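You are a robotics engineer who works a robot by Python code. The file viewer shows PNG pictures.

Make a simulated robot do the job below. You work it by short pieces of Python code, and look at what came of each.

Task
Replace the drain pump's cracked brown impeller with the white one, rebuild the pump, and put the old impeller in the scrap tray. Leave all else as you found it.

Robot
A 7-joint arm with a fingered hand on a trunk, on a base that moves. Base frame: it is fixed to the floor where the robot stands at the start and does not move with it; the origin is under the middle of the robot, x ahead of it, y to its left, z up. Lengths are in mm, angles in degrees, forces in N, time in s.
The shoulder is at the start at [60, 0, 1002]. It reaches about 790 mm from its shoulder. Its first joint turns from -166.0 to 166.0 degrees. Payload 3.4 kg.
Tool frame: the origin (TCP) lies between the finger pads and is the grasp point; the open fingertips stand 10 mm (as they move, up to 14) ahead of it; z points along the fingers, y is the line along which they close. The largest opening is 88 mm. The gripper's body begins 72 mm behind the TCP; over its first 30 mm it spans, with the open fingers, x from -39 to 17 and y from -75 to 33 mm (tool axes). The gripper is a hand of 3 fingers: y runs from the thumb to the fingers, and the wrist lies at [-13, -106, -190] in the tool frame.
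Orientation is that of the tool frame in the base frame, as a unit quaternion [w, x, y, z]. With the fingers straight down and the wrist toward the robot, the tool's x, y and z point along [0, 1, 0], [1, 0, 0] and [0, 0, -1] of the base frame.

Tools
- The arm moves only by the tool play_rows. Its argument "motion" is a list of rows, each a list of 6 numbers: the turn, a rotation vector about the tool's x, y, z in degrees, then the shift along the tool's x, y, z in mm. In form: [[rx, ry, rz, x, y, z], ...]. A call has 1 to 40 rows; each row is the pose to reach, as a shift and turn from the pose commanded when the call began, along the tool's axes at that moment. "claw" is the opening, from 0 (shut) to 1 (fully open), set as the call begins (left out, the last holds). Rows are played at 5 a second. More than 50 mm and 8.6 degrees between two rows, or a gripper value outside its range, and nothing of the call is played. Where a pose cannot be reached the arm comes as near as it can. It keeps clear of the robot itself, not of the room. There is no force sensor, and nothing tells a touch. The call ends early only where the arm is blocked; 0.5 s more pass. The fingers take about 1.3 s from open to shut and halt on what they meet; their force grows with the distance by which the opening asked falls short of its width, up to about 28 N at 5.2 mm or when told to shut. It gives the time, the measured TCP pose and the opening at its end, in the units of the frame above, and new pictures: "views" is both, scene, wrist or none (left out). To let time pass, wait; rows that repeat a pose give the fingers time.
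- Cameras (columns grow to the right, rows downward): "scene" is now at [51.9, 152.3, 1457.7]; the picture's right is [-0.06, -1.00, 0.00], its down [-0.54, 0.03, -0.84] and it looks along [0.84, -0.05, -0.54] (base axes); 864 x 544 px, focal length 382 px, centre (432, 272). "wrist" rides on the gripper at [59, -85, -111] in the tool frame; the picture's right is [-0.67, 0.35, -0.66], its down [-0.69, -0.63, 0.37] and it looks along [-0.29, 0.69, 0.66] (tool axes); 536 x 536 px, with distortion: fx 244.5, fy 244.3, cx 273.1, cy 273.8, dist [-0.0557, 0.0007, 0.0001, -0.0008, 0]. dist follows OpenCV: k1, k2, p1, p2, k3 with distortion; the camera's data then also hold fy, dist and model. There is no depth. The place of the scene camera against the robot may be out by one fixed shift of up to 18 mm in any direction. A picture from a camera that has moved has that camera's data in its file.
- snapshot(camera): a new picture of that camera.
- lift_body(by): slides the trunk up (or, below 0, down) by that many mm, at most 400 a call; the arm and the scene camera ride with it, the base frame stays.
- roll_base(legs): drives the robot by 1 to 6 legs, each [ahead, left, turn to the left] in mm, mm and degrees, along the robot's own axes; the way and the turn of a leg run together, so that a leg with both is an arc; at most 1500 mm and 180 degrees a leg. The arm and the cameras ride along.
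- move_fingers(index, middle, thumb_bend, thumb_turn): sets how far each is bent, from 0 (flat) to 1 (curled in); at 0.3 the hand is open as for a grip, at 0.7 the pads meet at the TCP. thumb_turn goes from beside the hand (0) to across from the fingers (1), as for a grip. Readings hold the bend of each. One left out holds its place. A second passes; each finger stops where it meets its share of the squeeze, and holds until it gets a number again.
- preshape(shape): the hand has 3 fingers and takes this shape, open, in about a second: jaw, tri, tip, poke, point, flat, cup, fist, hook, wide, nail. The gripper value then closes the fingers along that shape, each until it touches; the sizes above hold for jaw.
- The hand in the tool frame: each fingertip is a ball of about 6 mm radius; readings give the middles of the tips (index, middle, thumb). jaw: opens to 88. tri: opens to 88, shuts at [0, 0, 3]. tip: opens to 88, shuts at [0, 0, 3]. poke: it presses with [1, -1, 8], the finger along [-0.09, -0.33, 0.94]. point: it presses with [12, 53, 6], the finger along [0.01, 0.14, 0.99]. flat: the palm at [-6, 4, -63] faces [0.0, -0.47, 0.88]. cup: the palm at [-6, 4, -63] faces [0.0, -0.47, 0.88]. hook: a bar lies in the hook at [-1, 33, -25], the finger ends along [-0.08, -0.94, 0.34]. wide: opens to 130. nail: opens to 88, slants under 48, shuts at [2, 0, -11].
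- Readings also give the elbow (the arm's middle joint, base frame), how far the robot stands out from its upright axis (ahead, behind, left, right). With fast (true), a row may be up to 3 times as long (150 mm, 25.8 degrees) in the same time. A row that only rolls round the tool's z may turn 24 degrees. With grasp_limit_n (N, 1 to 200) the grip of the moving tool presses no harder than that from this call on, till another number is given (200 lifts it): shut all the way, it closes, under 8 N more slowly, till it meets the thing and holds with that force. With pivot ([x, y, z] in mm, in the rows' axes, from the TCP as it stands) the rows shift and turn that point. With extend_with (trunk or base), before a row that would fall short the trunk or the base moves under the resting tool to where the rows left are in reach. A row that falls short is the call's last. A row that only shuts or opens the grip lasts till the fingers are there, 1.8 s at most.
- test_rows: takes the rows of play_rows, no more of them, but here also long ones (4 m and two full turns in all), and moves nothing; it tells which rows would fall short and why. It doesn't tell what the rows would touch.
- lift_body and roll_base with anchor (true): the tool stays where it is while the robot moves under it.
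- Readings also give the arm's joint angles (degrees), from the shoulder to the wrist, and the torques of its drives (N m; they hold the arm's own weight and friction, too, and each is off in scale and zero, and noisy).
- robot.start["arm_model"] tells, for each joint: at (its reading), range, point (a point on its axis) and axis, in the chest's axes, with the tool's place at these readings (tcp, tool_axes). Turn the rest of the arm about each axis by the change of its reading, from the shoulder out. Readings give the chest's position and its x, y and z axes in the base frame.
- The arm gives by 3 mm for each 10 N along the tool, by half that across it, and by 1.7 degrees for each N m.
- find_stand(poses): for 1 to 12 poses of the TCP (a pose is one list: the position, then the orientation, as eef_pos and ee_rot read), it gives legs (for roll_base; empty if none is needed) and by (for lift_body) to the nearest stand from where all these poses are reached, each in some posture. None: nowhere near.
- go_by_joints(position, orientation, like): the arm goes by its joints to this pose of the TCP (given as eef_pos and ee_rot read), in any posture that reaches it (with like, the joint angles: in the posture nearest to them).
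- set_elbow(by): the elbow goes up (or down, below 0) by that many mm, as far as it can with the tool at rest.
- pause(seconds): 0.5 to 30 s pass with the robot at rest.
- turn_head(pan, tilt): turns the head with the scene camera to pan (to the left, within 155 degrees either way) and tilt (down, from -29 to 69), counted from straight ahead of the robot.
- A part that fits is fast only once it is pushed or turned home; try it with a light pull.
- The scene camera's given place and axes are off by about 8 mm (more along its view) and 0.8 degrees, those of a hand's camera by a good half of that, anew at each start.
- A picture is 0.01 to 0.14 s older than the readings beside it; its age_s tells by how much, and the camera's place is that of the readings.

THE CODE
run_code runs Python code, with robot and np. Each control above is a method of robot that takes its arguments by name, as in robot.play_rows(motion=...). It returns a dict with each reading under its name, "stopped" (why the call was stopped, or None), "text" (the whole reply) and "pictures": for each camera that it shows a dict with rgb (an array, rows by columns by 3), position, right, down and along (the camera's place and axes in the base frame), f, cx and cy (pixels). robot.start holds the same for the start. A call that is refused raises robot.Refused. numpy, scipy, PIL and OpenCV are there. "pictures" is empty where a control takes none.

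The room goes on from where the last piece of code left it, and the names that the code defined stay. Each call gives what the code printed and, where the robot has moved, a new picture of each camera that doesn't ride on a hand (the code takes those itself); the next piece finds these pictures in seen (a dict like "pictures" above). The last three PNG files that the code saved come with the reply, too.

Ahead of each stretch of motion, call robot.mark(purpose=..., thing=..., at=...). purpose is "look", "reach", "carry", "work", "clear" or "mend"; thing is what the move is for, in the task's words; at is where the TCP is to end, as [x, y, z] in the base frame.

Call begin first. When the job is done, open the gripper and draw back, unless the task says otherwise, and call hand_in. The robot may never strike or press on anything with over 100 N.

Request:
begin()

```text
The code runs in /workdir/runs/start0.
clock: 0.0
eef_pos: [379.5, -94.6, 1160.9]
ee_rot: [0.001, 0.707, 0.707, 0.0]
width: 87.5
shape: jaw
bend: [0.3, 0.3, 0.3, 0.97]
fingertips: [[5.2, 48.6, 2.8], [-8.9, 49.9, 2.9], [-0.2, -50.0, 0.9]]
joint angles: [-15.4, -24.7, -27.6, 99.5, -3.3, 66.3, -13.3]
joint torques: [-0.05, -0.95, 0.77, -4.76, 0.21, -0.37, 0.08]
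elbow: [-15.0, -35.4, 1252.4]
trunk travel left (down, up): [-475.0, 115.0]
robot x, y, heading: [-0.8, 3.4, 0.3]
stands out: [443.0, 245.0, 237.0, 237.0]
chest position: [-1.1, 1.0, 1001.2]
chest axes: [[1.0, 0.0, 0.0007], [0.0, 1.0, -0.0004], [-0.0007, 0.0004, 1.0]]
head pan, tilt: [-3.2, 32.8]
at 0 s; pictures: scene
```

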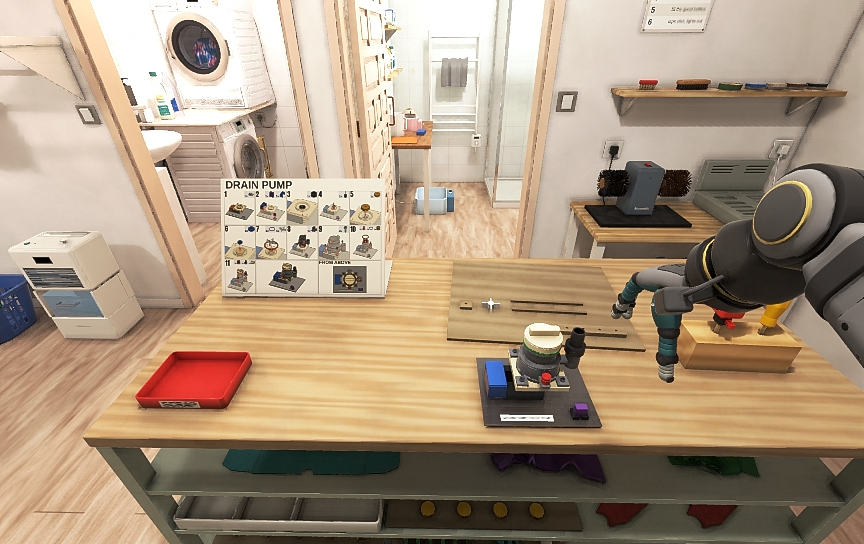

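```python
from PIL import Image
import json
print(robot.start.keys())
print(robot.start['arm_model'])
r=robot.snapshot(camera='scene')
print(r.keys())
p=r['pictures']['scene']
print({k:v for k,v in p.items() if k!='rgb'})
def crop(p,box,s,name):
    im=Image.fromarray(np.asarray(p['rgb']).astype(np.uint8)).crop(box)
    im=im.resize((im.width*s,im.height*s),Image.LANCZOS); im.save(name)
crop(p,(210,170,400,305),7,'card.png')
crop(p,(440,250,660,440),6,'pump.png')
w=robot.snapshot(camera='wrist')['pictures']['wrist']
print({k:v for k,v in w.items() if k!='rgb'})
crop(w,(0,0,536,536),2,'wrist.png')
```

```text
dict_keys(['stopped', 'text', 'clock', 'eef_pos', 'ee_rot', 'width', 'shape', 'bend', 'fingertips', 'joint angles', 'joint torques', 'elbow', 'trunk travel left (down, up)', 'robot x, y, heading', 'stands out', 'chest position', 'chest axes', 'head pan, tilt', 'pictures', 'arm_model'])
{'at': [-15.45, -24.65, -27.62, 99.47, -3.25, 66.28, -13.33], 'range': [[-164.0, 164.0], [-84.0, 118.0], [-147.0, 147.0], [2.0, 147.0], [-164.0, 164.0], [-115.0, 115.0], [-172.0, 172.0]], 'point': [[60.6, -0.3, -153.2], [60.7, -0.4, 0.3], [29.4, -9.1, 71.3], [-12.9, -37.3, 249.7], [73.4, -63.4, 303.7], [274.8, -108.0, 349.0], [316.9, -107.9, 293.1]], 'axis': [[-0.0007, 0.0004, -1.0], [-0.2664, 0.9639, 0.0005], [-0.4013, -0.1114, 0.9091], [0.1703, 0.9662, 0.1936], [0.9537, -0.211, 0.2142], [0.1841, 0.973, 0.1389], [0.6013, 0.0003, -0.799]], 'slides': [False, False, False, False, False, False, False], 'tcp': [380.6, -95.2, 159.1], 'tool_axes': [[-0.0001, 1.0, 0.0003], [1.0, 0.0001, -0.0007], [-0.0007, 0.0003, -1.0]]}
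dict_keys(['stopped', 'text', 'taken', 'pictures'])
{'position': array([  51.9,  152.3, 1457.7]), 'right': array([-5.520e-02, -9.985e-01,  3.000e-04]), 'down': array([-0.5407,  0.0296, -0.8407]), 'along': array([ 0.8394, -0.0465, -0.5415]), 'f': 381.6, 'cx': 432.0, 'cy': 272.0, 'age_s': 0.128}
{'position': array([ 293.1,  -35.1, 1272.2]), 'right': array([ 0.3477, -0.6691,  0.6568]), 'down': array([-0.6274, -0.6866, -0.3673]), 'along': array([ 0.6967, -0.2844, -0.6585]), 'f': 244.5, 'cx': 273.1, 'cy': 273.8, 'fy': 244.3, 'dist': array([-0.0557,  0.0007,  0.0001, -0.0008,  0.    ]), 'model': 'radial', 'age_s': 0.132}
at 0 s; pictures: card.png, pump.png, wrist.png
```

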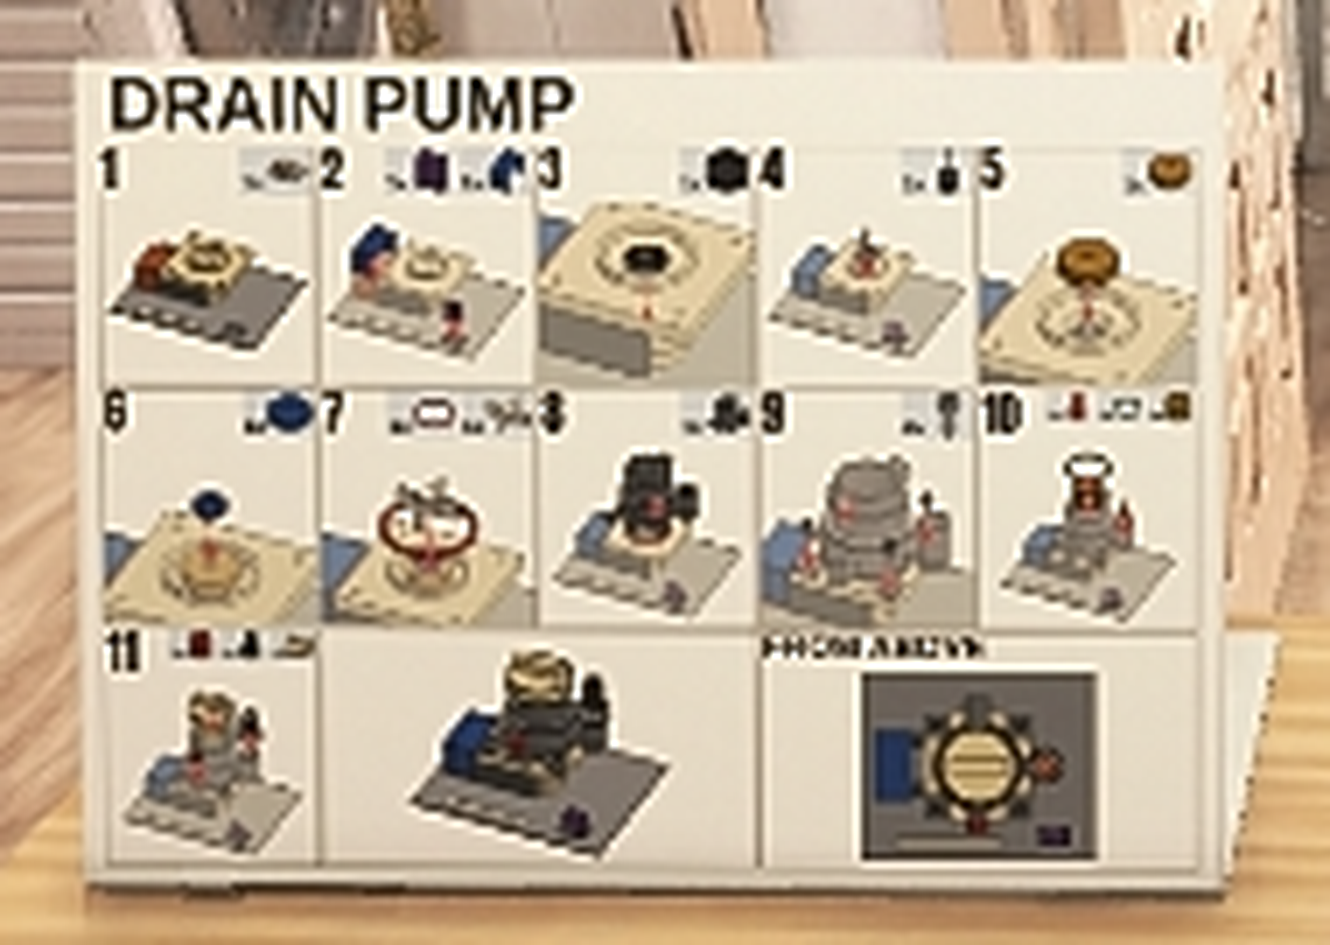

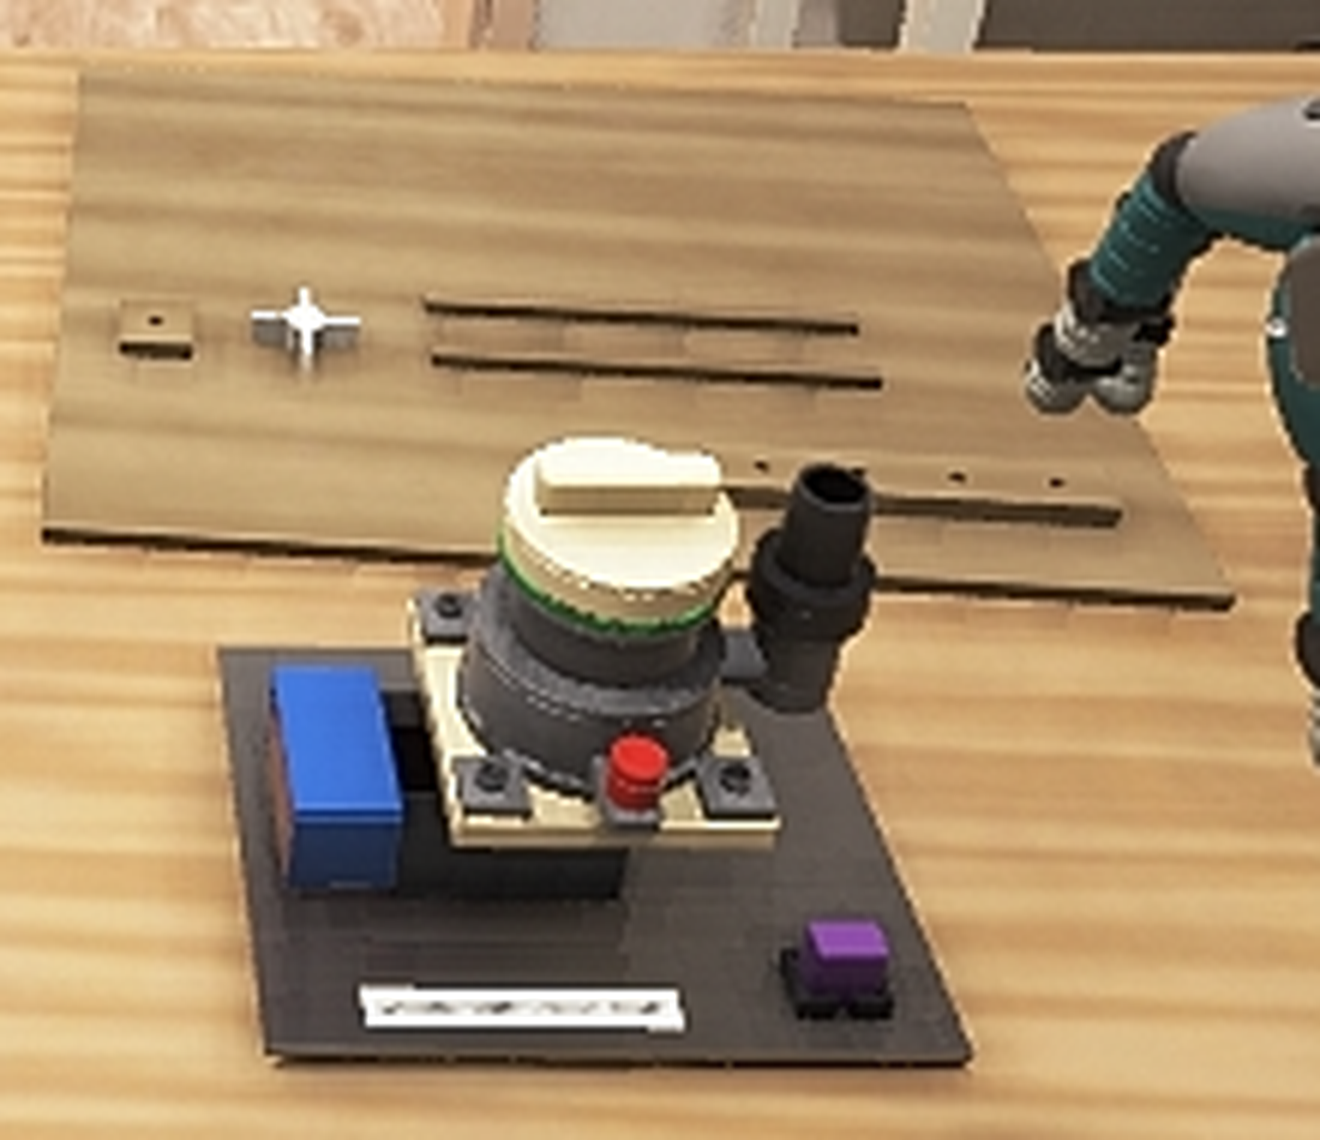

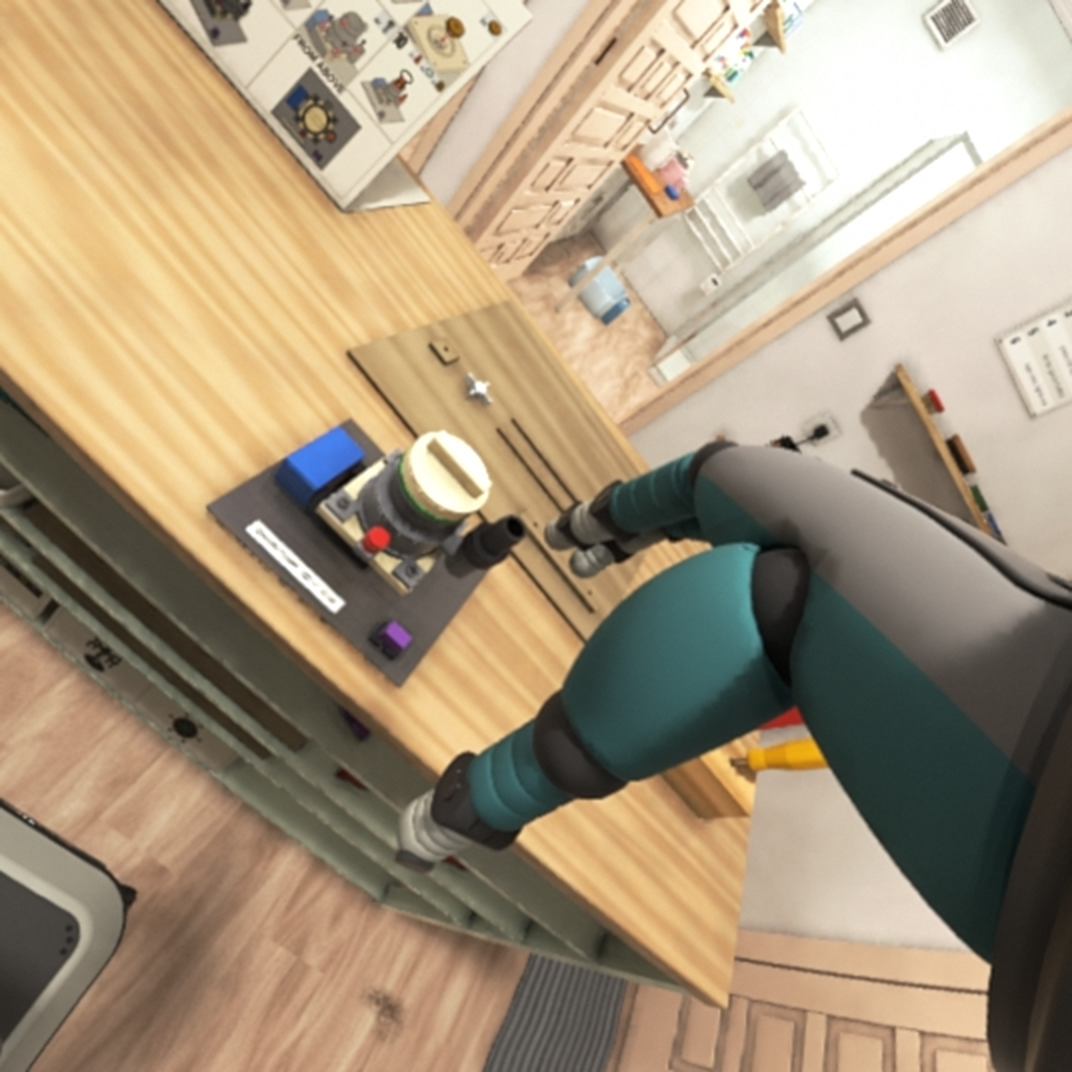

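```python
import cv2
from scipy.spatial.transform import Rotation as Rot
np.set_printoptions(precision=2,suppress=True,linewidth=150)
def ray(p,u,v):
    if 'dist' in p:
        K=np.array([[p['f'],0,p['cx']],[0,p['fy'],p['cy']],[0,0,1]])
        x,y=cv2.undistortPointsIter(np.array([[[u,v]]],float),K,np.array(p['dist']),None,None,(3,50,1e-9))[0,0]
    else:
        x,y=(u-p['cx'])/p['f'],(v-p['cy'])/p['f']
    d=np.array(p['right'])*x+np.array(p['down'])*y+np.array(p['along'])
    return np.array(p['position'],float),d/np.linalg.norm(d)
def proj(p,P):
    P=np.atleast_2d(np.array(P,float))-np.array(p['position'])
    z=P@np.array(p['along']); x=P@np.array(p['right'])/z; y=P@np.array(p['down'])/z
    if 'dist' in p:
        k1,k2,p1,p2,k3=p['dist']; r2=x*x+y*y; s=1+k1*r2+k2*r2**2+k3*r2**3
        x,y=x*s+2*p1*x*y+p2*(r2+2*x*x), y*s+p1*(r2+2*y*y)+2*p2*x*y
        return np.c_[x*p['f']+p['cx'],y*p['fy']+p['cy']].squeeze()
    return np.c_[x*p['f']+p['cx'],y*p['f']+p['cy']].squeeze()
def onz(p,u,v,z):
    o,d=ray(p,u,v); return o+d*(z-o[2])/d[2]
def tri(obs):
    A=np.zeros((3,3));b=np.zeros(3);R=[]
    for p,u,v in obs:
        o,d=ray(p,u,v);M=np.eye(3)-np.outer(d,d);A+=M;b+=M@o;R.append((o,M))
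    X=np.linalg.solve(A,b); return X,[round(float(np.linalg.norm(M@(X-o))),1) for o,M in R]
S0=p;W0=w
def s(u,v): return (S0,440+u/6-.5,250+v/6-.5)
def ww(u,v): return (W0,u/2-.5,v/2-.5)
for n,a,b in [('imp',(306,320),(479,388)),('red',(637,755),(376,538)),('purple',(846,938),(397,634)),('nozzle',(833,483),(514,526)),
  ('baseFL',(268,1050),(207,508)),('baseFR',(972,1050),(402,684)),('baseBL',(218,650),(352,420)),('boardFL',(42,530),(347,351)),('boardBL',(80,68),(510,300)),('screwFL',(491,778),(341,505)),('screwFR',(736,778),(411,570)),('hole',(155,320),(443,350))]:
    print(n,*tri([s(*a),ww(*b)]))
crop(S0,(660,270,840,400),6,'tools.png')
crop(S0,(120,335,270,420),7,'tray.png')
```

```text
imp [723.64 -15.64 946.77] [7.2, 7.2]
red [470.09 -48.93 993.4 ] [8.1, 8.1]
purple [ 466.52 -116.43  918.98] [10.4, 10.4]
nozzle [ 489.22  -95.8  1070.15] [7.5, 7.5]
baseFL [455.59  46.23 897.01] [9.3, 9.3]
baseFR [ 455.36 -155.61  879.74] [11.3, 11.3]
baseBL [599.42  36.41 908.58] [9.3, 9.3]
boardFL [652.7   89.37 914.37] [8.1, 8.1]
boardBL [932.12  45.53 931.23] [6.6, 6.6]
screwFL [487.12 -17.5  967.99] [8.4, 8.4]
screwFR [485.12 -84.15 967.7 ] [10.1, 10.1]
hole [739.95  38.17 935.14] [6.0, 6.0]
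at 0 s; pictures: tools.png, tray.png
```

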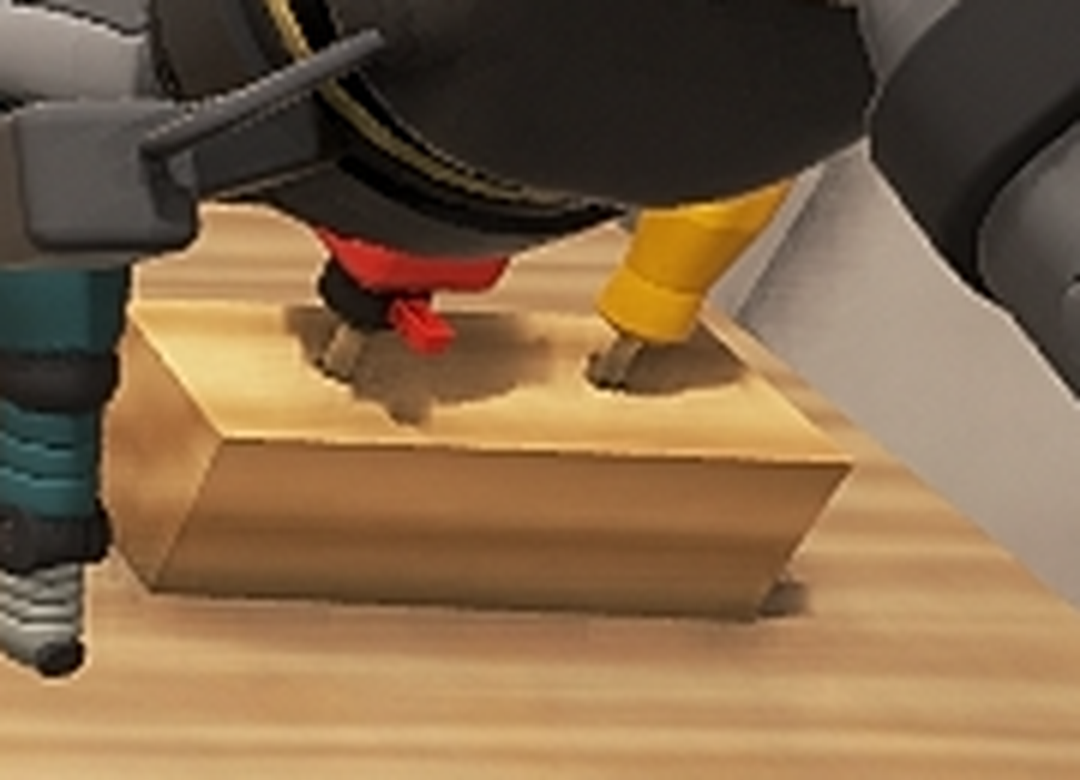

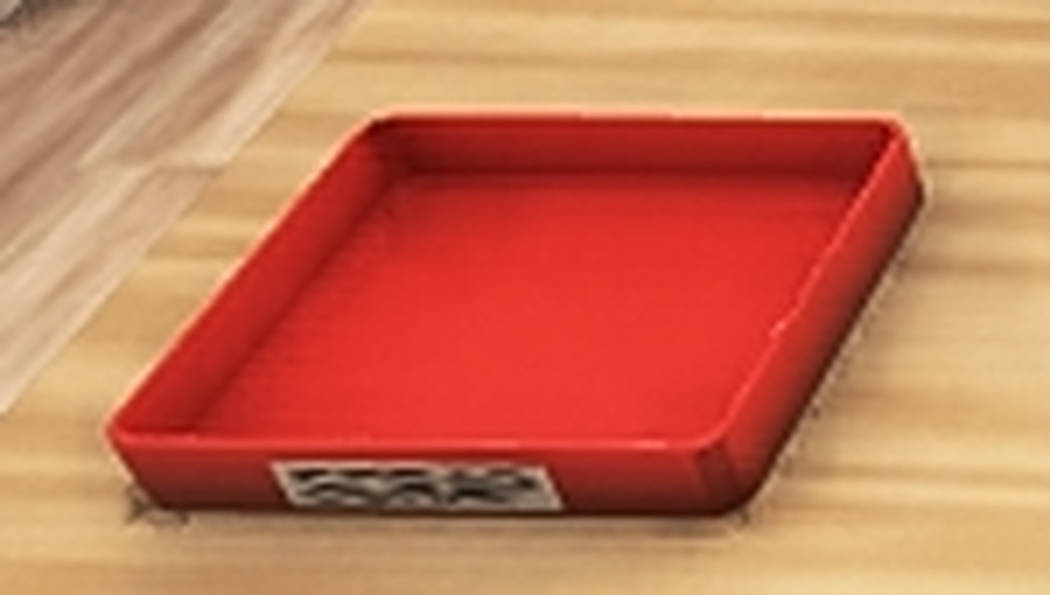

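```python
import pickle,time
print(onz(S0,222,297,900),onz(S0,385,297,900))
print('card corner',tri([(S0,385,297),ww(343,208)]), tri([(S0,384,179),ww(531,14)]))
print('table edge',onz(S0,84,438,900),onz(S0,864,450,900),onz(S0,392,258,900))
print('tray',onz(S0,143,408,900),onz(S0,226,408,900))
print('block',onz(S0,685,368,900),onz(S0,786,373,900))
def q2R(q): return Rot.from_quat([q[1],q[2],q[3],q[0]]).as_matrix()
def R2q(R):
    x,y,z,w_=Rot.from_matrix(R).as_quat(); return [float(w_),float(x),float(y),float(z)]
def Rz(a): return Rot.from_euler('z',a,degrees=True).as_matrix()
def Ry(a): return Rot.from_euler('y',a,degrees=True).as_matrix()
def Rx(a): return Rot.from_euler('x',a,degrees=True).as_matrix()
RD=np.array([[0,1,0],[1,0,0],[0,0,-1.]])
class St: pass
st=St(); st.p=np.array(robot.start['eef_pos'],float); st.R=q2R(robot.start['ee_rot']); st.last=robot.start
def rows_for(poses):
    out=[]
    for P,R in poses:
        out.append([float(v) for v in np.r_[Rot.from_matrix(st.R.T@R).as_rotvec(degrees=True), st.R.T@(np.array(P)-st.p)]])
    return out
def path(wps,step=40,ang=7.5,p0=None,R0=None):
    P0=st.p if p0 is None else np.array(p0,float); R0=st.R if R0 is None else R0; out=[]
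    for wp in wps:
        P=np.array(wp[0],float); R=R0 if wp[1] is None else wp[1]
        sp=wp[2] if len(wp)>2 else step
        rv=Rot.from_matrix(R0.T@R).as_rotvec()
        n=max(1,int(np.ceil(max(np.linalg.norm(P-P0)/sp,np.degrees(np.linalg.norm(rv))/ang)-1e-6)))
        for i in range(1,n+1):
            out.append((P0+(P-P0)*i/n,R0@Rot.from_rotvec(rv*i/n).as_matrix()))
        P0,R0=P,R
    return out
def brief(r):
    Rm=q2R(r['ee_rot'])
    print('t',r['clock'],'pos',r['eef_pos'],'err',np.array(r['eef_pos'])-st.p,'rot err',Rot.from_matrix(Rm@st.R.T).as_rotvec(degrees=True),'w',r['width'],'stopped',r['stopped'])
LOG=[]
def play(poses,**kw):
    assert len(poses)<=40
    r=robot.play_rows(motion=rows_for(poses),**kw)
    st.p,st.R=np.array(poses[-1][0],float),poses[-1][1]; st.last=r
    brief(r)
    if r['stopped']: print(r['text'])
    return r
def go(wps,step=40,ang=7.5,**kw): return play(path(wps,step,ang),**kw)
def test(wps):
    r=robot.test_rows(motion=rows_for([(w[0],w[1]) for w in wps])); print(r['text']); return r
PICS={}
def snap(name,cam='wrist'):
    p=robot.snapshot(camera=cam)['pictures'][cam]; p=dict(p); p['tcp']=np.array(st.last['eef_pos']); p['R']=q2R(st.last['ee_rot']); p['tips']=np.array(st.last['fingertips']); p['cam']=cam; PICS[name]=p; return p
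for n,p_ in (('S0',S0),('W0',W0)):
    p_['tcp']=st.p.copy();p_['R']=st.R.copy();p_['tips']=np.array(robot.start['fingertips']);p_['cam']='scene' if n=='S0' else 'wrist';PICS[n]=p_
test([([620,300,1020],Rz(20)@Ry(-20)@RD)])
```

```text
[831.67 624.19 900.  ] [809.79 225.61 900.  ]
card corner (array([798.04, 222.9 , 919.81]), [9.1, 9.1]) (array([ 933.  ,  215.03, 1158.4 ]), [4.2, 4.2])
table edge [454.14 691.24 900.  ] [ 365.43 -542.69  900.  ] [996.55 214.63 900.  ]
tray [508.28 629.73 900.  ] [500.36 485.79 900.  ]
block [ 545.87 -367.07  900.  ] [ 522.96 -552.33  900.  ]
every row is in reach
fingertips at the last pose, as now bent (base frame): [[662.0, 321.0, 1035.0], [668.0, 308.0, 1035.0], [576.0, 284.0, 1002.0]]
at 0 s; pictures: scene
```

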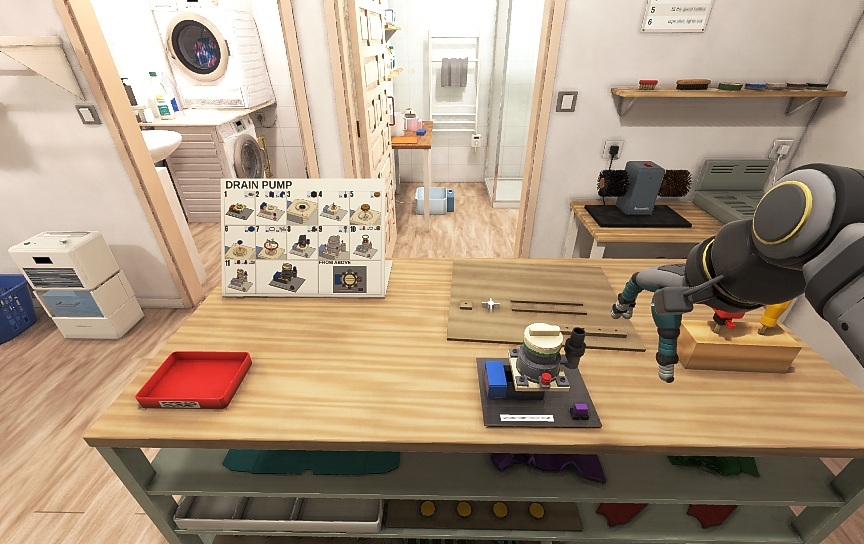

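```python
from scipy.optimize import minimize, least_squares
from matplotlib.path import Path as MP
```

```text
Traceback (most recent call last):
  File "code4", line 3, in <module>
    from matplotlib.path import Path as MP
ModuleNotFoundError: No module named 'matplotlib'
at 0 s; pictures: none, as the robot has not moved
```

```python
from scipy.optimize import minimize, least_squares
R0_=q2R(robot.start['ee_rot']); p0_=np.array(robot.start['eef_pos'])
CAMp=R0_.T@(W0['position']-p0_); CAMR=R0_.T@np.c_[W0['right'],W0['down'],W0['along']]
print(CAMp,CAMR)
def wcam(P,R):
    c=dict(W0); c['position']=np.array(P)+R@CAMp; M=R@CAMR; c['right'],c['down'],c['along']=M.T; return c
hand=np.array([(270,265),(360,218),(536,295),(536,536),(495,536),(400,360),(310,392),(210,437),(197,410),(280,345),(285,290)],np.float32)
BL,BR,TR=np.array([831,620,905.]),np.array([810,226,905.]),np.array([940,218,1150.])
g=np.array([BR+(BL-BR)*a+(TR-BR)*b for a in np.linspace(0,1,6) for b in np.linspace(0,.9,4)])
nrm=np.cross(BL-BR,TR-BR); nrm/=np.linalg.norm(nrm); nrm*=-np.sign(nrm[0])
def cost(x):
    P=x[:3]*10;R=Rot.from_rotvec(x[3:],degrees=True).as_matrix()@RD;c=wcam(P,R)
    if ((g-c['position'])@c['along']).min()<20: return 1e3
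    uv=proj(c,g); e=0
    for u,v in uv:
        e+=max(0,cv2.pointPolygonTest(hand,(float(u),float(v)),True)+3)**2+max(0,5-u,u-530)**2+max(0,5-v,v-530)**2
    a=proj(c,g+(BL-BR)/394)-uv;b=proj(c,g+(TR-BR)/277)-uv
    sv=np.linalg.svd(np.stack([a,b],1),compute_uv=False)[:,1]
    return e*1e-4-np.mean(np.log(sv))+np.sum(x[3:]**2)*0.4e-4+max(0,P[0]-680)**2*1e-4+max(0,1010-P[2])**2*1e-3
best=min((minimize(cost,np.r_[62,30,108,rv],method='Nelder-Mead',options=dict(maxiter=3000)) for rv in ([0,0,0],[20,-20,0],[-20,-20,0],[0,20,0],[30,0,-20])),key=lambda r:r.fun)
print(best.x,best.fun)
Pc=best.x[:3]*10;Rc=Rot.from_rotvec(best.x[3:],degrees=True).as_matrix()@RD
print(proj(wcam(Pc,Rc),[BL,BR,TR,BL+TR-BR]),wcam(Pc,Rc)['position'],(Pc-BR)@nrm)
test([([450,100,1160],RD),(Pc,Rc)])
```

```text
[  59.34  -86.24 -111.51] [[-0.67 -0.69 -0.28]
 [ 0.35 -0.63  0.7 ]
 [-0.66  0.37  0.66]]
[ 68.76  26.36 104.92  11.25 -16.18  -0.  ] 0.31775316949643123
[[  2.52 151.78]
 [246.14 335.75]
 [372.4  175.88]
 [137.73 -16.5 ]] [ 572.29  302.68 1141.68] 177.32938418754247
every row is in reach
fingertips at the last pose, as now bent (base frame): [[735.0, 267.0, 1062.0], [737.0, 254.0, 1059.0], [640.0, 265.0, 1035.0]]
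at 0 s; pictures: scene
```

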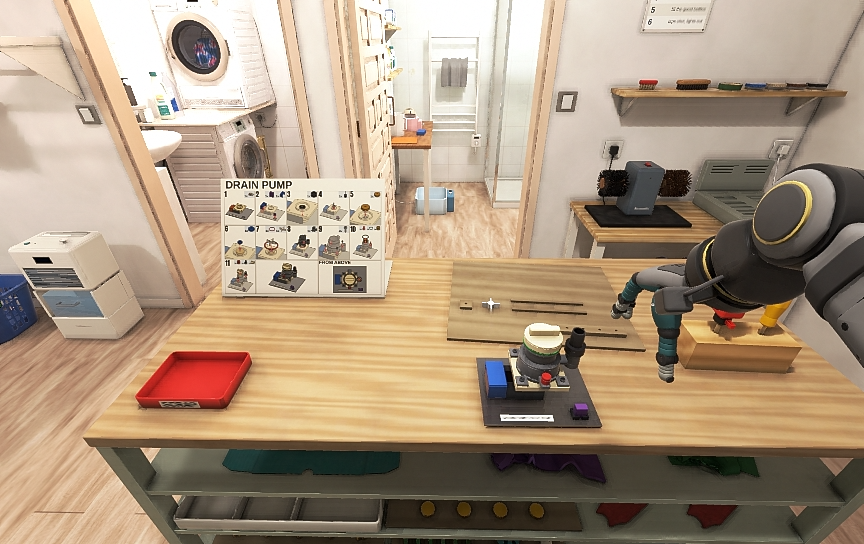

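```python
Pc=np.array([725,315,1025.])
print(proj(wcam(Pc,Rc),[BL,BR,TR,BL+TR-BR]),(Pc-BR)@nrm)
test([([490,-50,1150],RD),([570,80,1120],RD),(Pc,Rc)])
robot.mark(purpose='look',thing='drain pump and its instruction card',at=list(Pc))
go([([490,-50,1150],RD)])
snap('W1');snap('S1','scene')
crop(PICS['W1'],(0,0,536,536),2,'a.png')
crop(PICS['W1'],(60,220,260,420),6,'b.png')
```

```text
[[  5.88 162.67]
 [282.71 369.18]
 [422.65 191.61]
 [161.64 -28.85]] 135.45767211993638
would fall short: row 3 (row 3: the arm is stretched; short by 58.0 mm and 3.0 degrees; no clear posture reaches the last pose from here; it does with the base 100.0 mm ahead and 0.0 to the left; it does with the tool turned by [21.0, -21.0, 2.0] degrees about the base axes; with extend_with the robot looks for a place from which the rows are in reach)
fingertips at the last pose, as now bent (base frame): [[773.0, 319.0, 1038.0], [774.0, 305.0, 1034.0], [677.0, 317.0, 1011.0]]
t 1.8 pos [490.1, -50.1, 1148.6] err [ 0.1 -0.1 -1.4] rot err [ 0.   -0.16  0.  ] w 87.6 stopped None
at 2 s; pictures: scene, a.png, b.png
```

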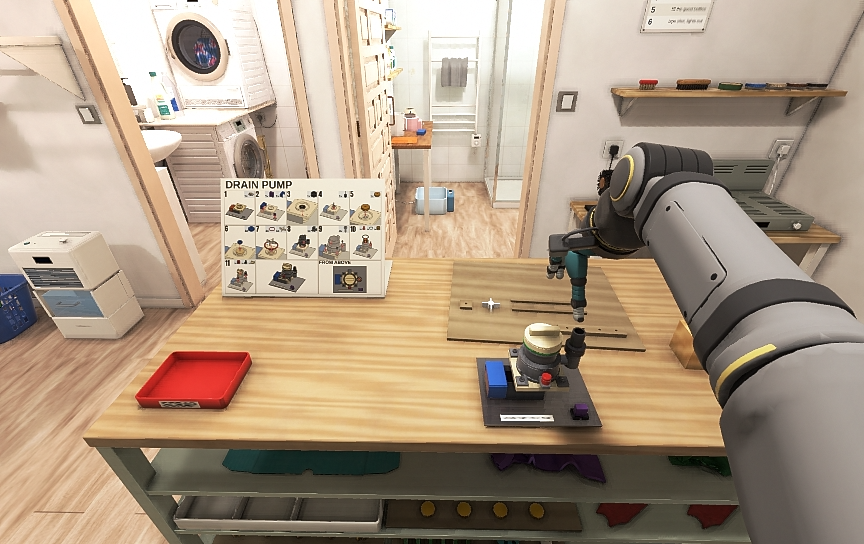

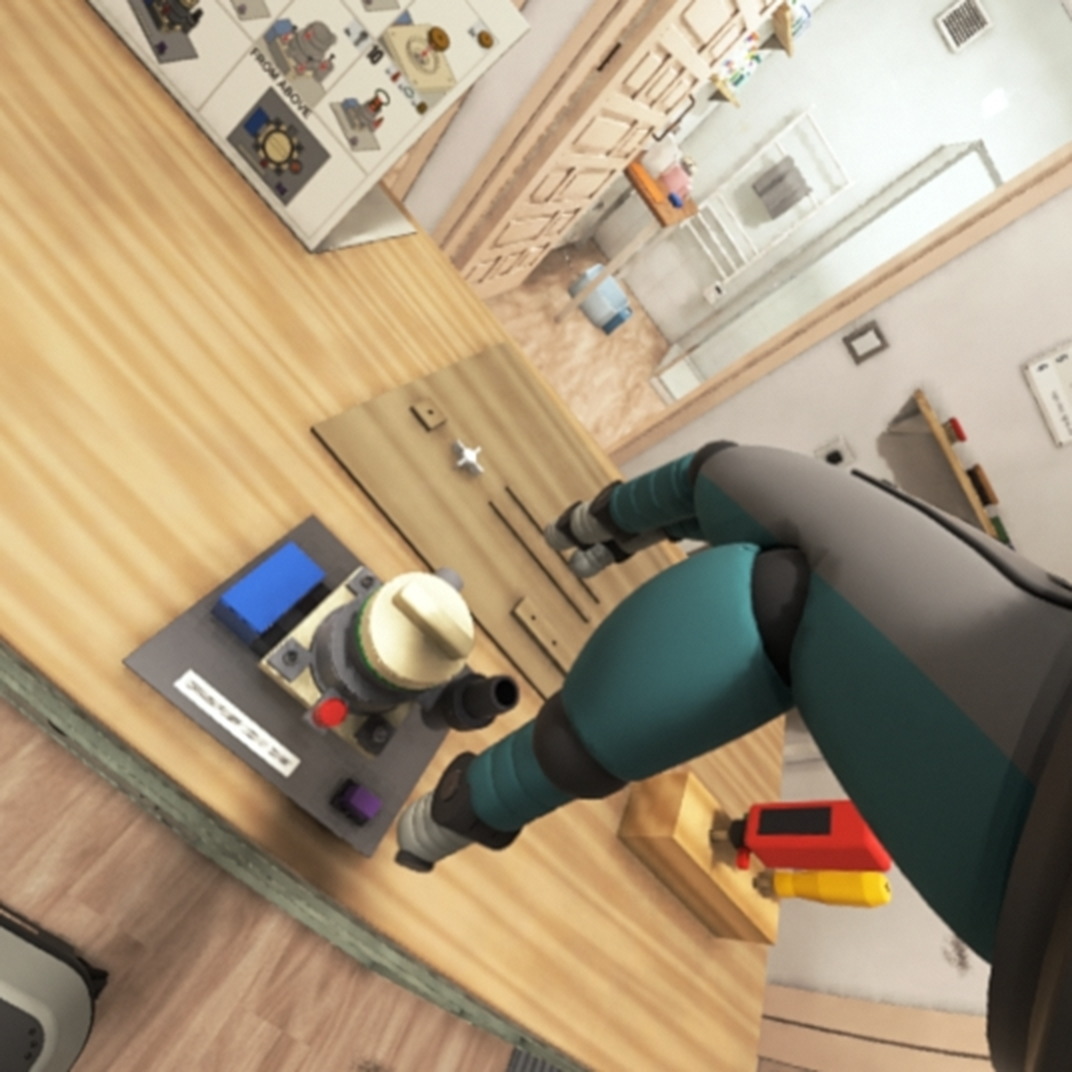

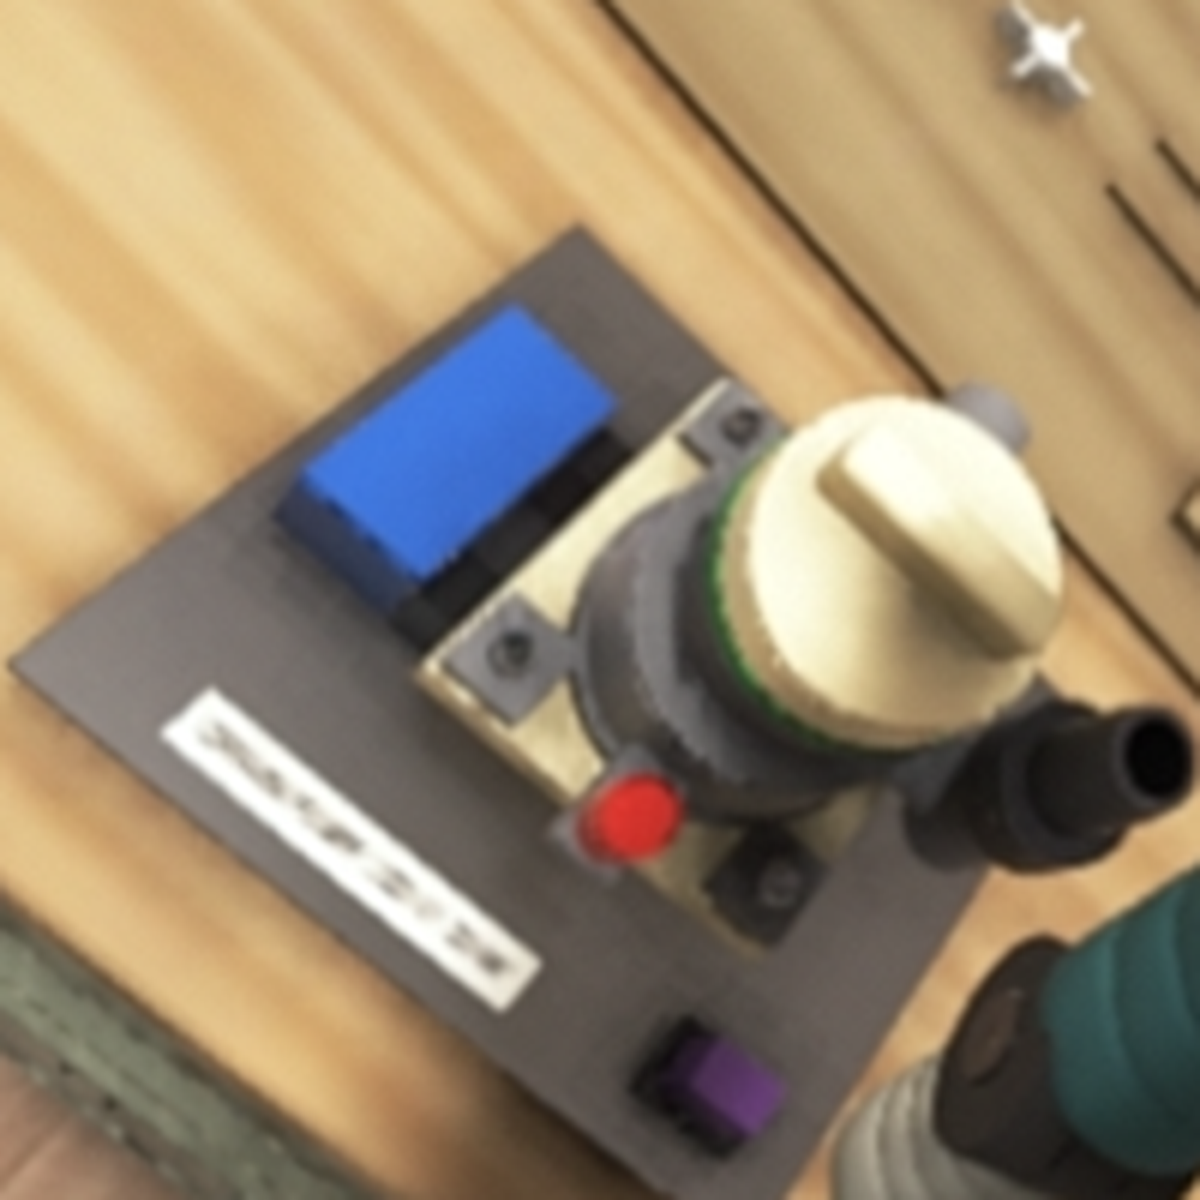

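```python
Pc=np.array([680,280,1030.])
r=test([([570,90,1120],RD),(Pc,Rc)])
if 'every row' not in r['text']:
    Pc=np.array([665,270,1035.]); r=test([([570,90,1120],RD),(Pc,Rc)])
if 'every row' in r['text']:
    robot.mark(purpose='look',thing='instruction card',at=list(Pc))
    go([([570,90,1120],RD)])
    snap('W2');snap('S2','scene')
    go([(Pc,Rc)])
    snap('W3');snap('S3','scene')
    def avg(cam,n=8):
        return np.mean([robot.snapshot(camera=cam)['pictures'][cam]['rgb'].astype(float) for _ in range(n)],0)
    def rect(p,O,U,V,w_,h_,sc,name,img=None):
        U=np.array(U,float);V=np.array(V,float)
        a,b=np.meshgrid(np.arange(int(w_*sc))/sc,np.arange(int(h_*sc))/sc)
        uv=proj(p,np.array(O)+a.reshape(-1,1)*U+b.reshape(-1,1)*V).astype(np.float32).reshape(a.shape+(2,))
        im=cv2.remap((p['rgb'] if img is None else img).astype(np.float32),uv[...,0],uv[...,1],cv2.INTER_CUBIC)
        im=np.clip(im,0,255).astype(np.uint8)
        if name: Image.fromarray(im).save(name)
        return im
    U=(BR-BL)/np.linalg.norm(BR-BL);V=(BR-TR)/np.linalg.norm(BR-TR)
    rect(PICS['W3'],BL+TR-BR-20*U-30*V,U,V,450,330,3.5,'a.png',avg('wrist'))
    crop(PICS['W2'],(0,0,536,536),2,'b.png')
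    crop(PICS['S3'],(660,200,864,400),6,'c.png')
```

```text
every row is in reach
fingertips at the last pose, as now bent (base frame): [[728.0, 284.0, 1043.0], [729.0, 270.0, 1039.0], [632.0, 282.0, 1016.0]]
t 3.4 pos [570.2, 87.7, 1120.6] err [ 0.2 -2.3  0.6] rot err [-0.16  0.   -0.  ] w 87.6 stopped None
t 5.2 pos [677.9, 280.5, 1029.8] err [-2.1  0.5 -0.2] rot err [ 0.18  0.23 -0.2 ] w 87.5 stopped None
at 5 s; pictures: scene, a.png, b.png, c.png
```

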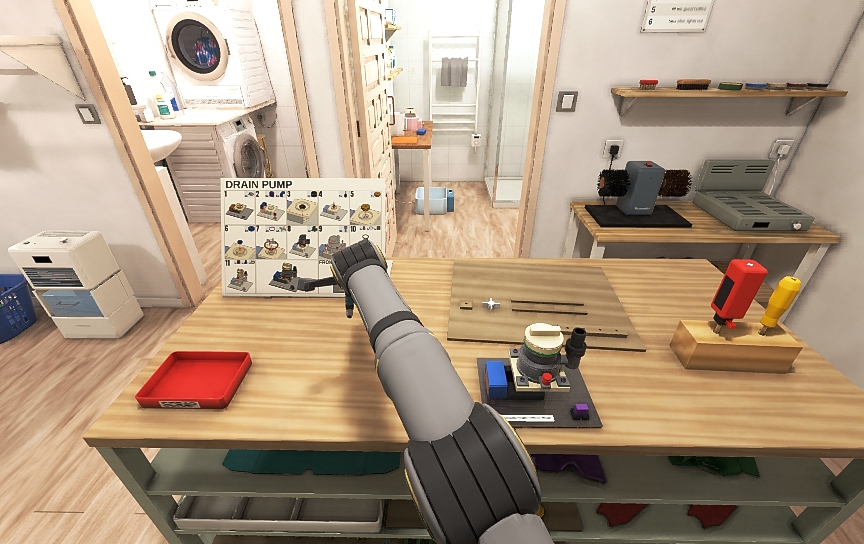

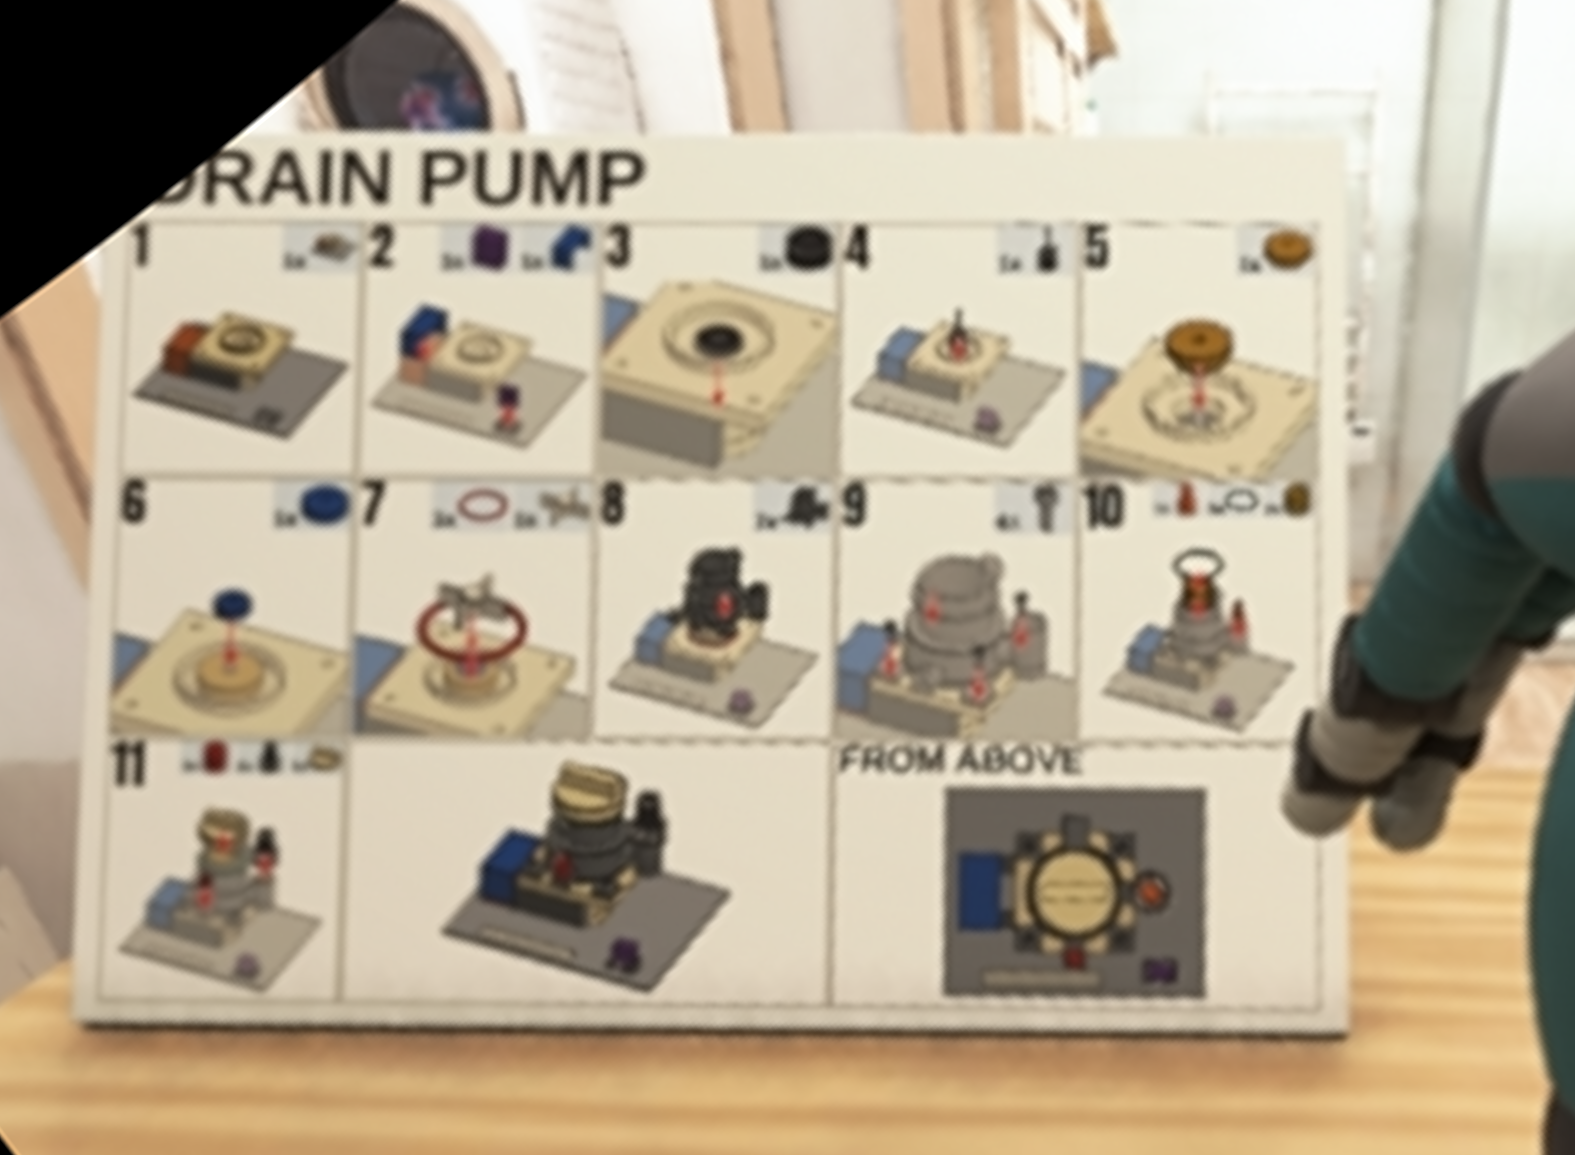

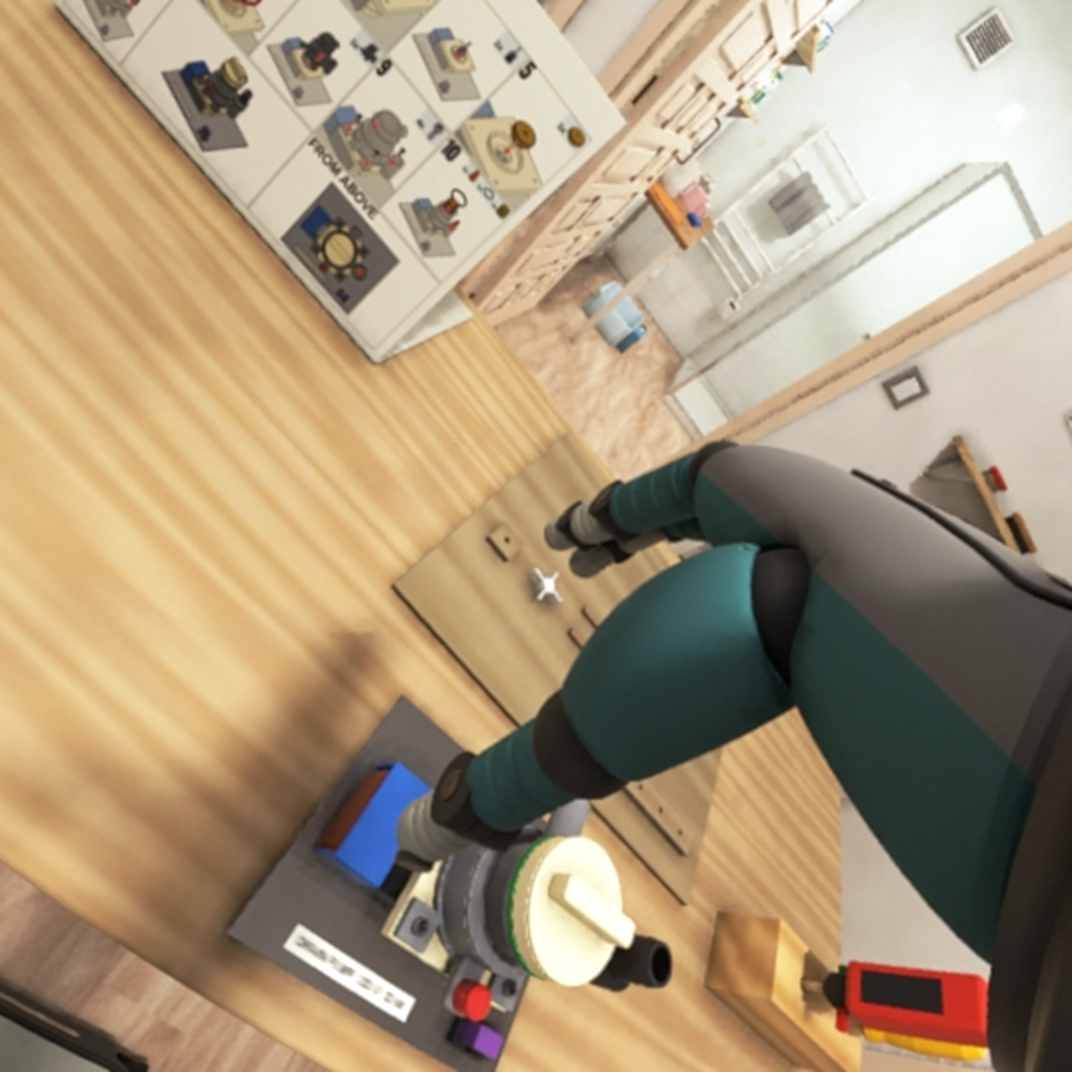

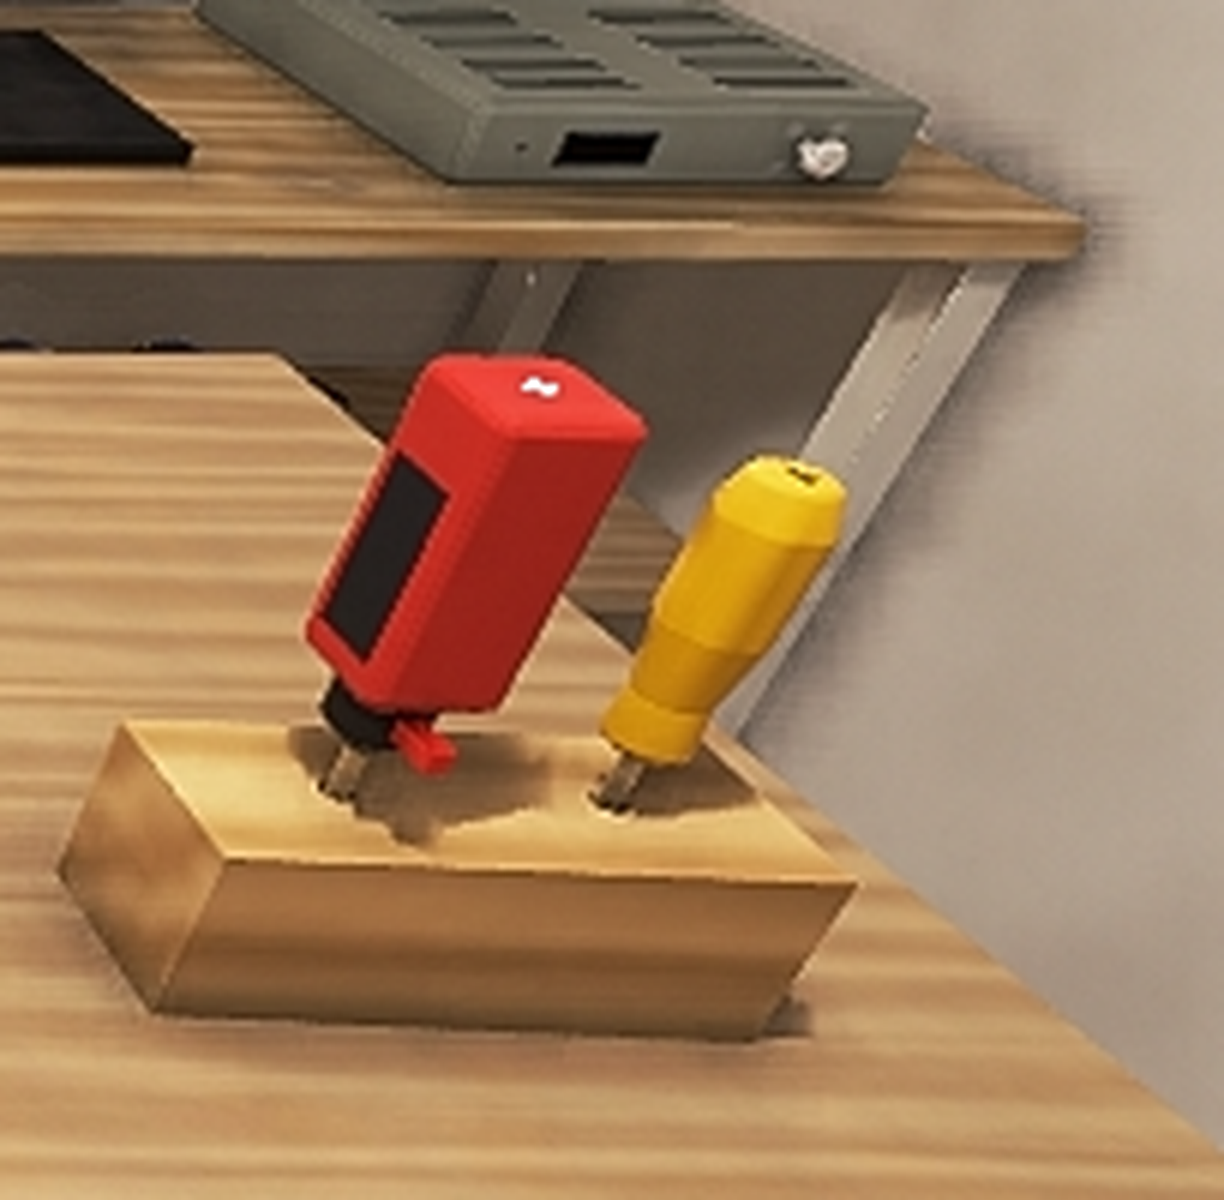

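```python
S3avg=avg('scene',8); PICS['S3']['rgb']=S3avg
def view(p,box,s,name,grid=10,pts=None,gamma=1.0):
    from PIL import ImageDraw
    a=np.asarray(p['rgb']).astype(np.float32)
    x0,y0,x1,y1=box
    M=np.array([[s,0,-x0*s],[0,s,-y0*s]],float)   # output px = (u-x0)*s, pixel centres at whole numbers
    im=cv2.warpAffine(a,M,(int((x1-x0)*s),int((y1-y0)*s)),flags=cv2.INTER_CUBIC)
    im=255*(np.clip(im,0,255)/255)**gamma
    im=Image.fromarray(im.astype(np.uint8)); d=ImageDraw.Draw(im)
    if grid:
        for x in range(int(np.ceil(x0/grid))*grid,int(x1),grid): d.line([((x-x0)*s,0),((x-x0)*s,8)],fill=(0,255,255)); d.text(((x-x0)*s+2,8),str(x),fill=(0,255,255))
        for y in range(int(np.ceil(y0/grid))*grid,int(y1),grid): d.line([(0,(y-y0)*s),(8,(y-y0)*s)],fill=(0,255,255)); d.text((10,(y-y0)*s-5),str(y),fill=(0,255,255))
    if pts is not None:
        for u,v in np.atleast_2d(pts):
            X,Y=(u-x0)*s,(v-y0)*s; d.ellipse([X-1.5,Y-1.5,X+1.5,Y+1.5],fill=(0,255,0))
    if name: im.save(name)
    return im
view(PICS['W1'],(300,370,460,490),8,'a.png')
view(PICS['W2'],(340,440,510,536),8,'b.png')
view(PICS['S3'],(660,250,820,385),8,'c.png')
```

```text
at 5 s; pictures: a.png, b.png, c.png
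```

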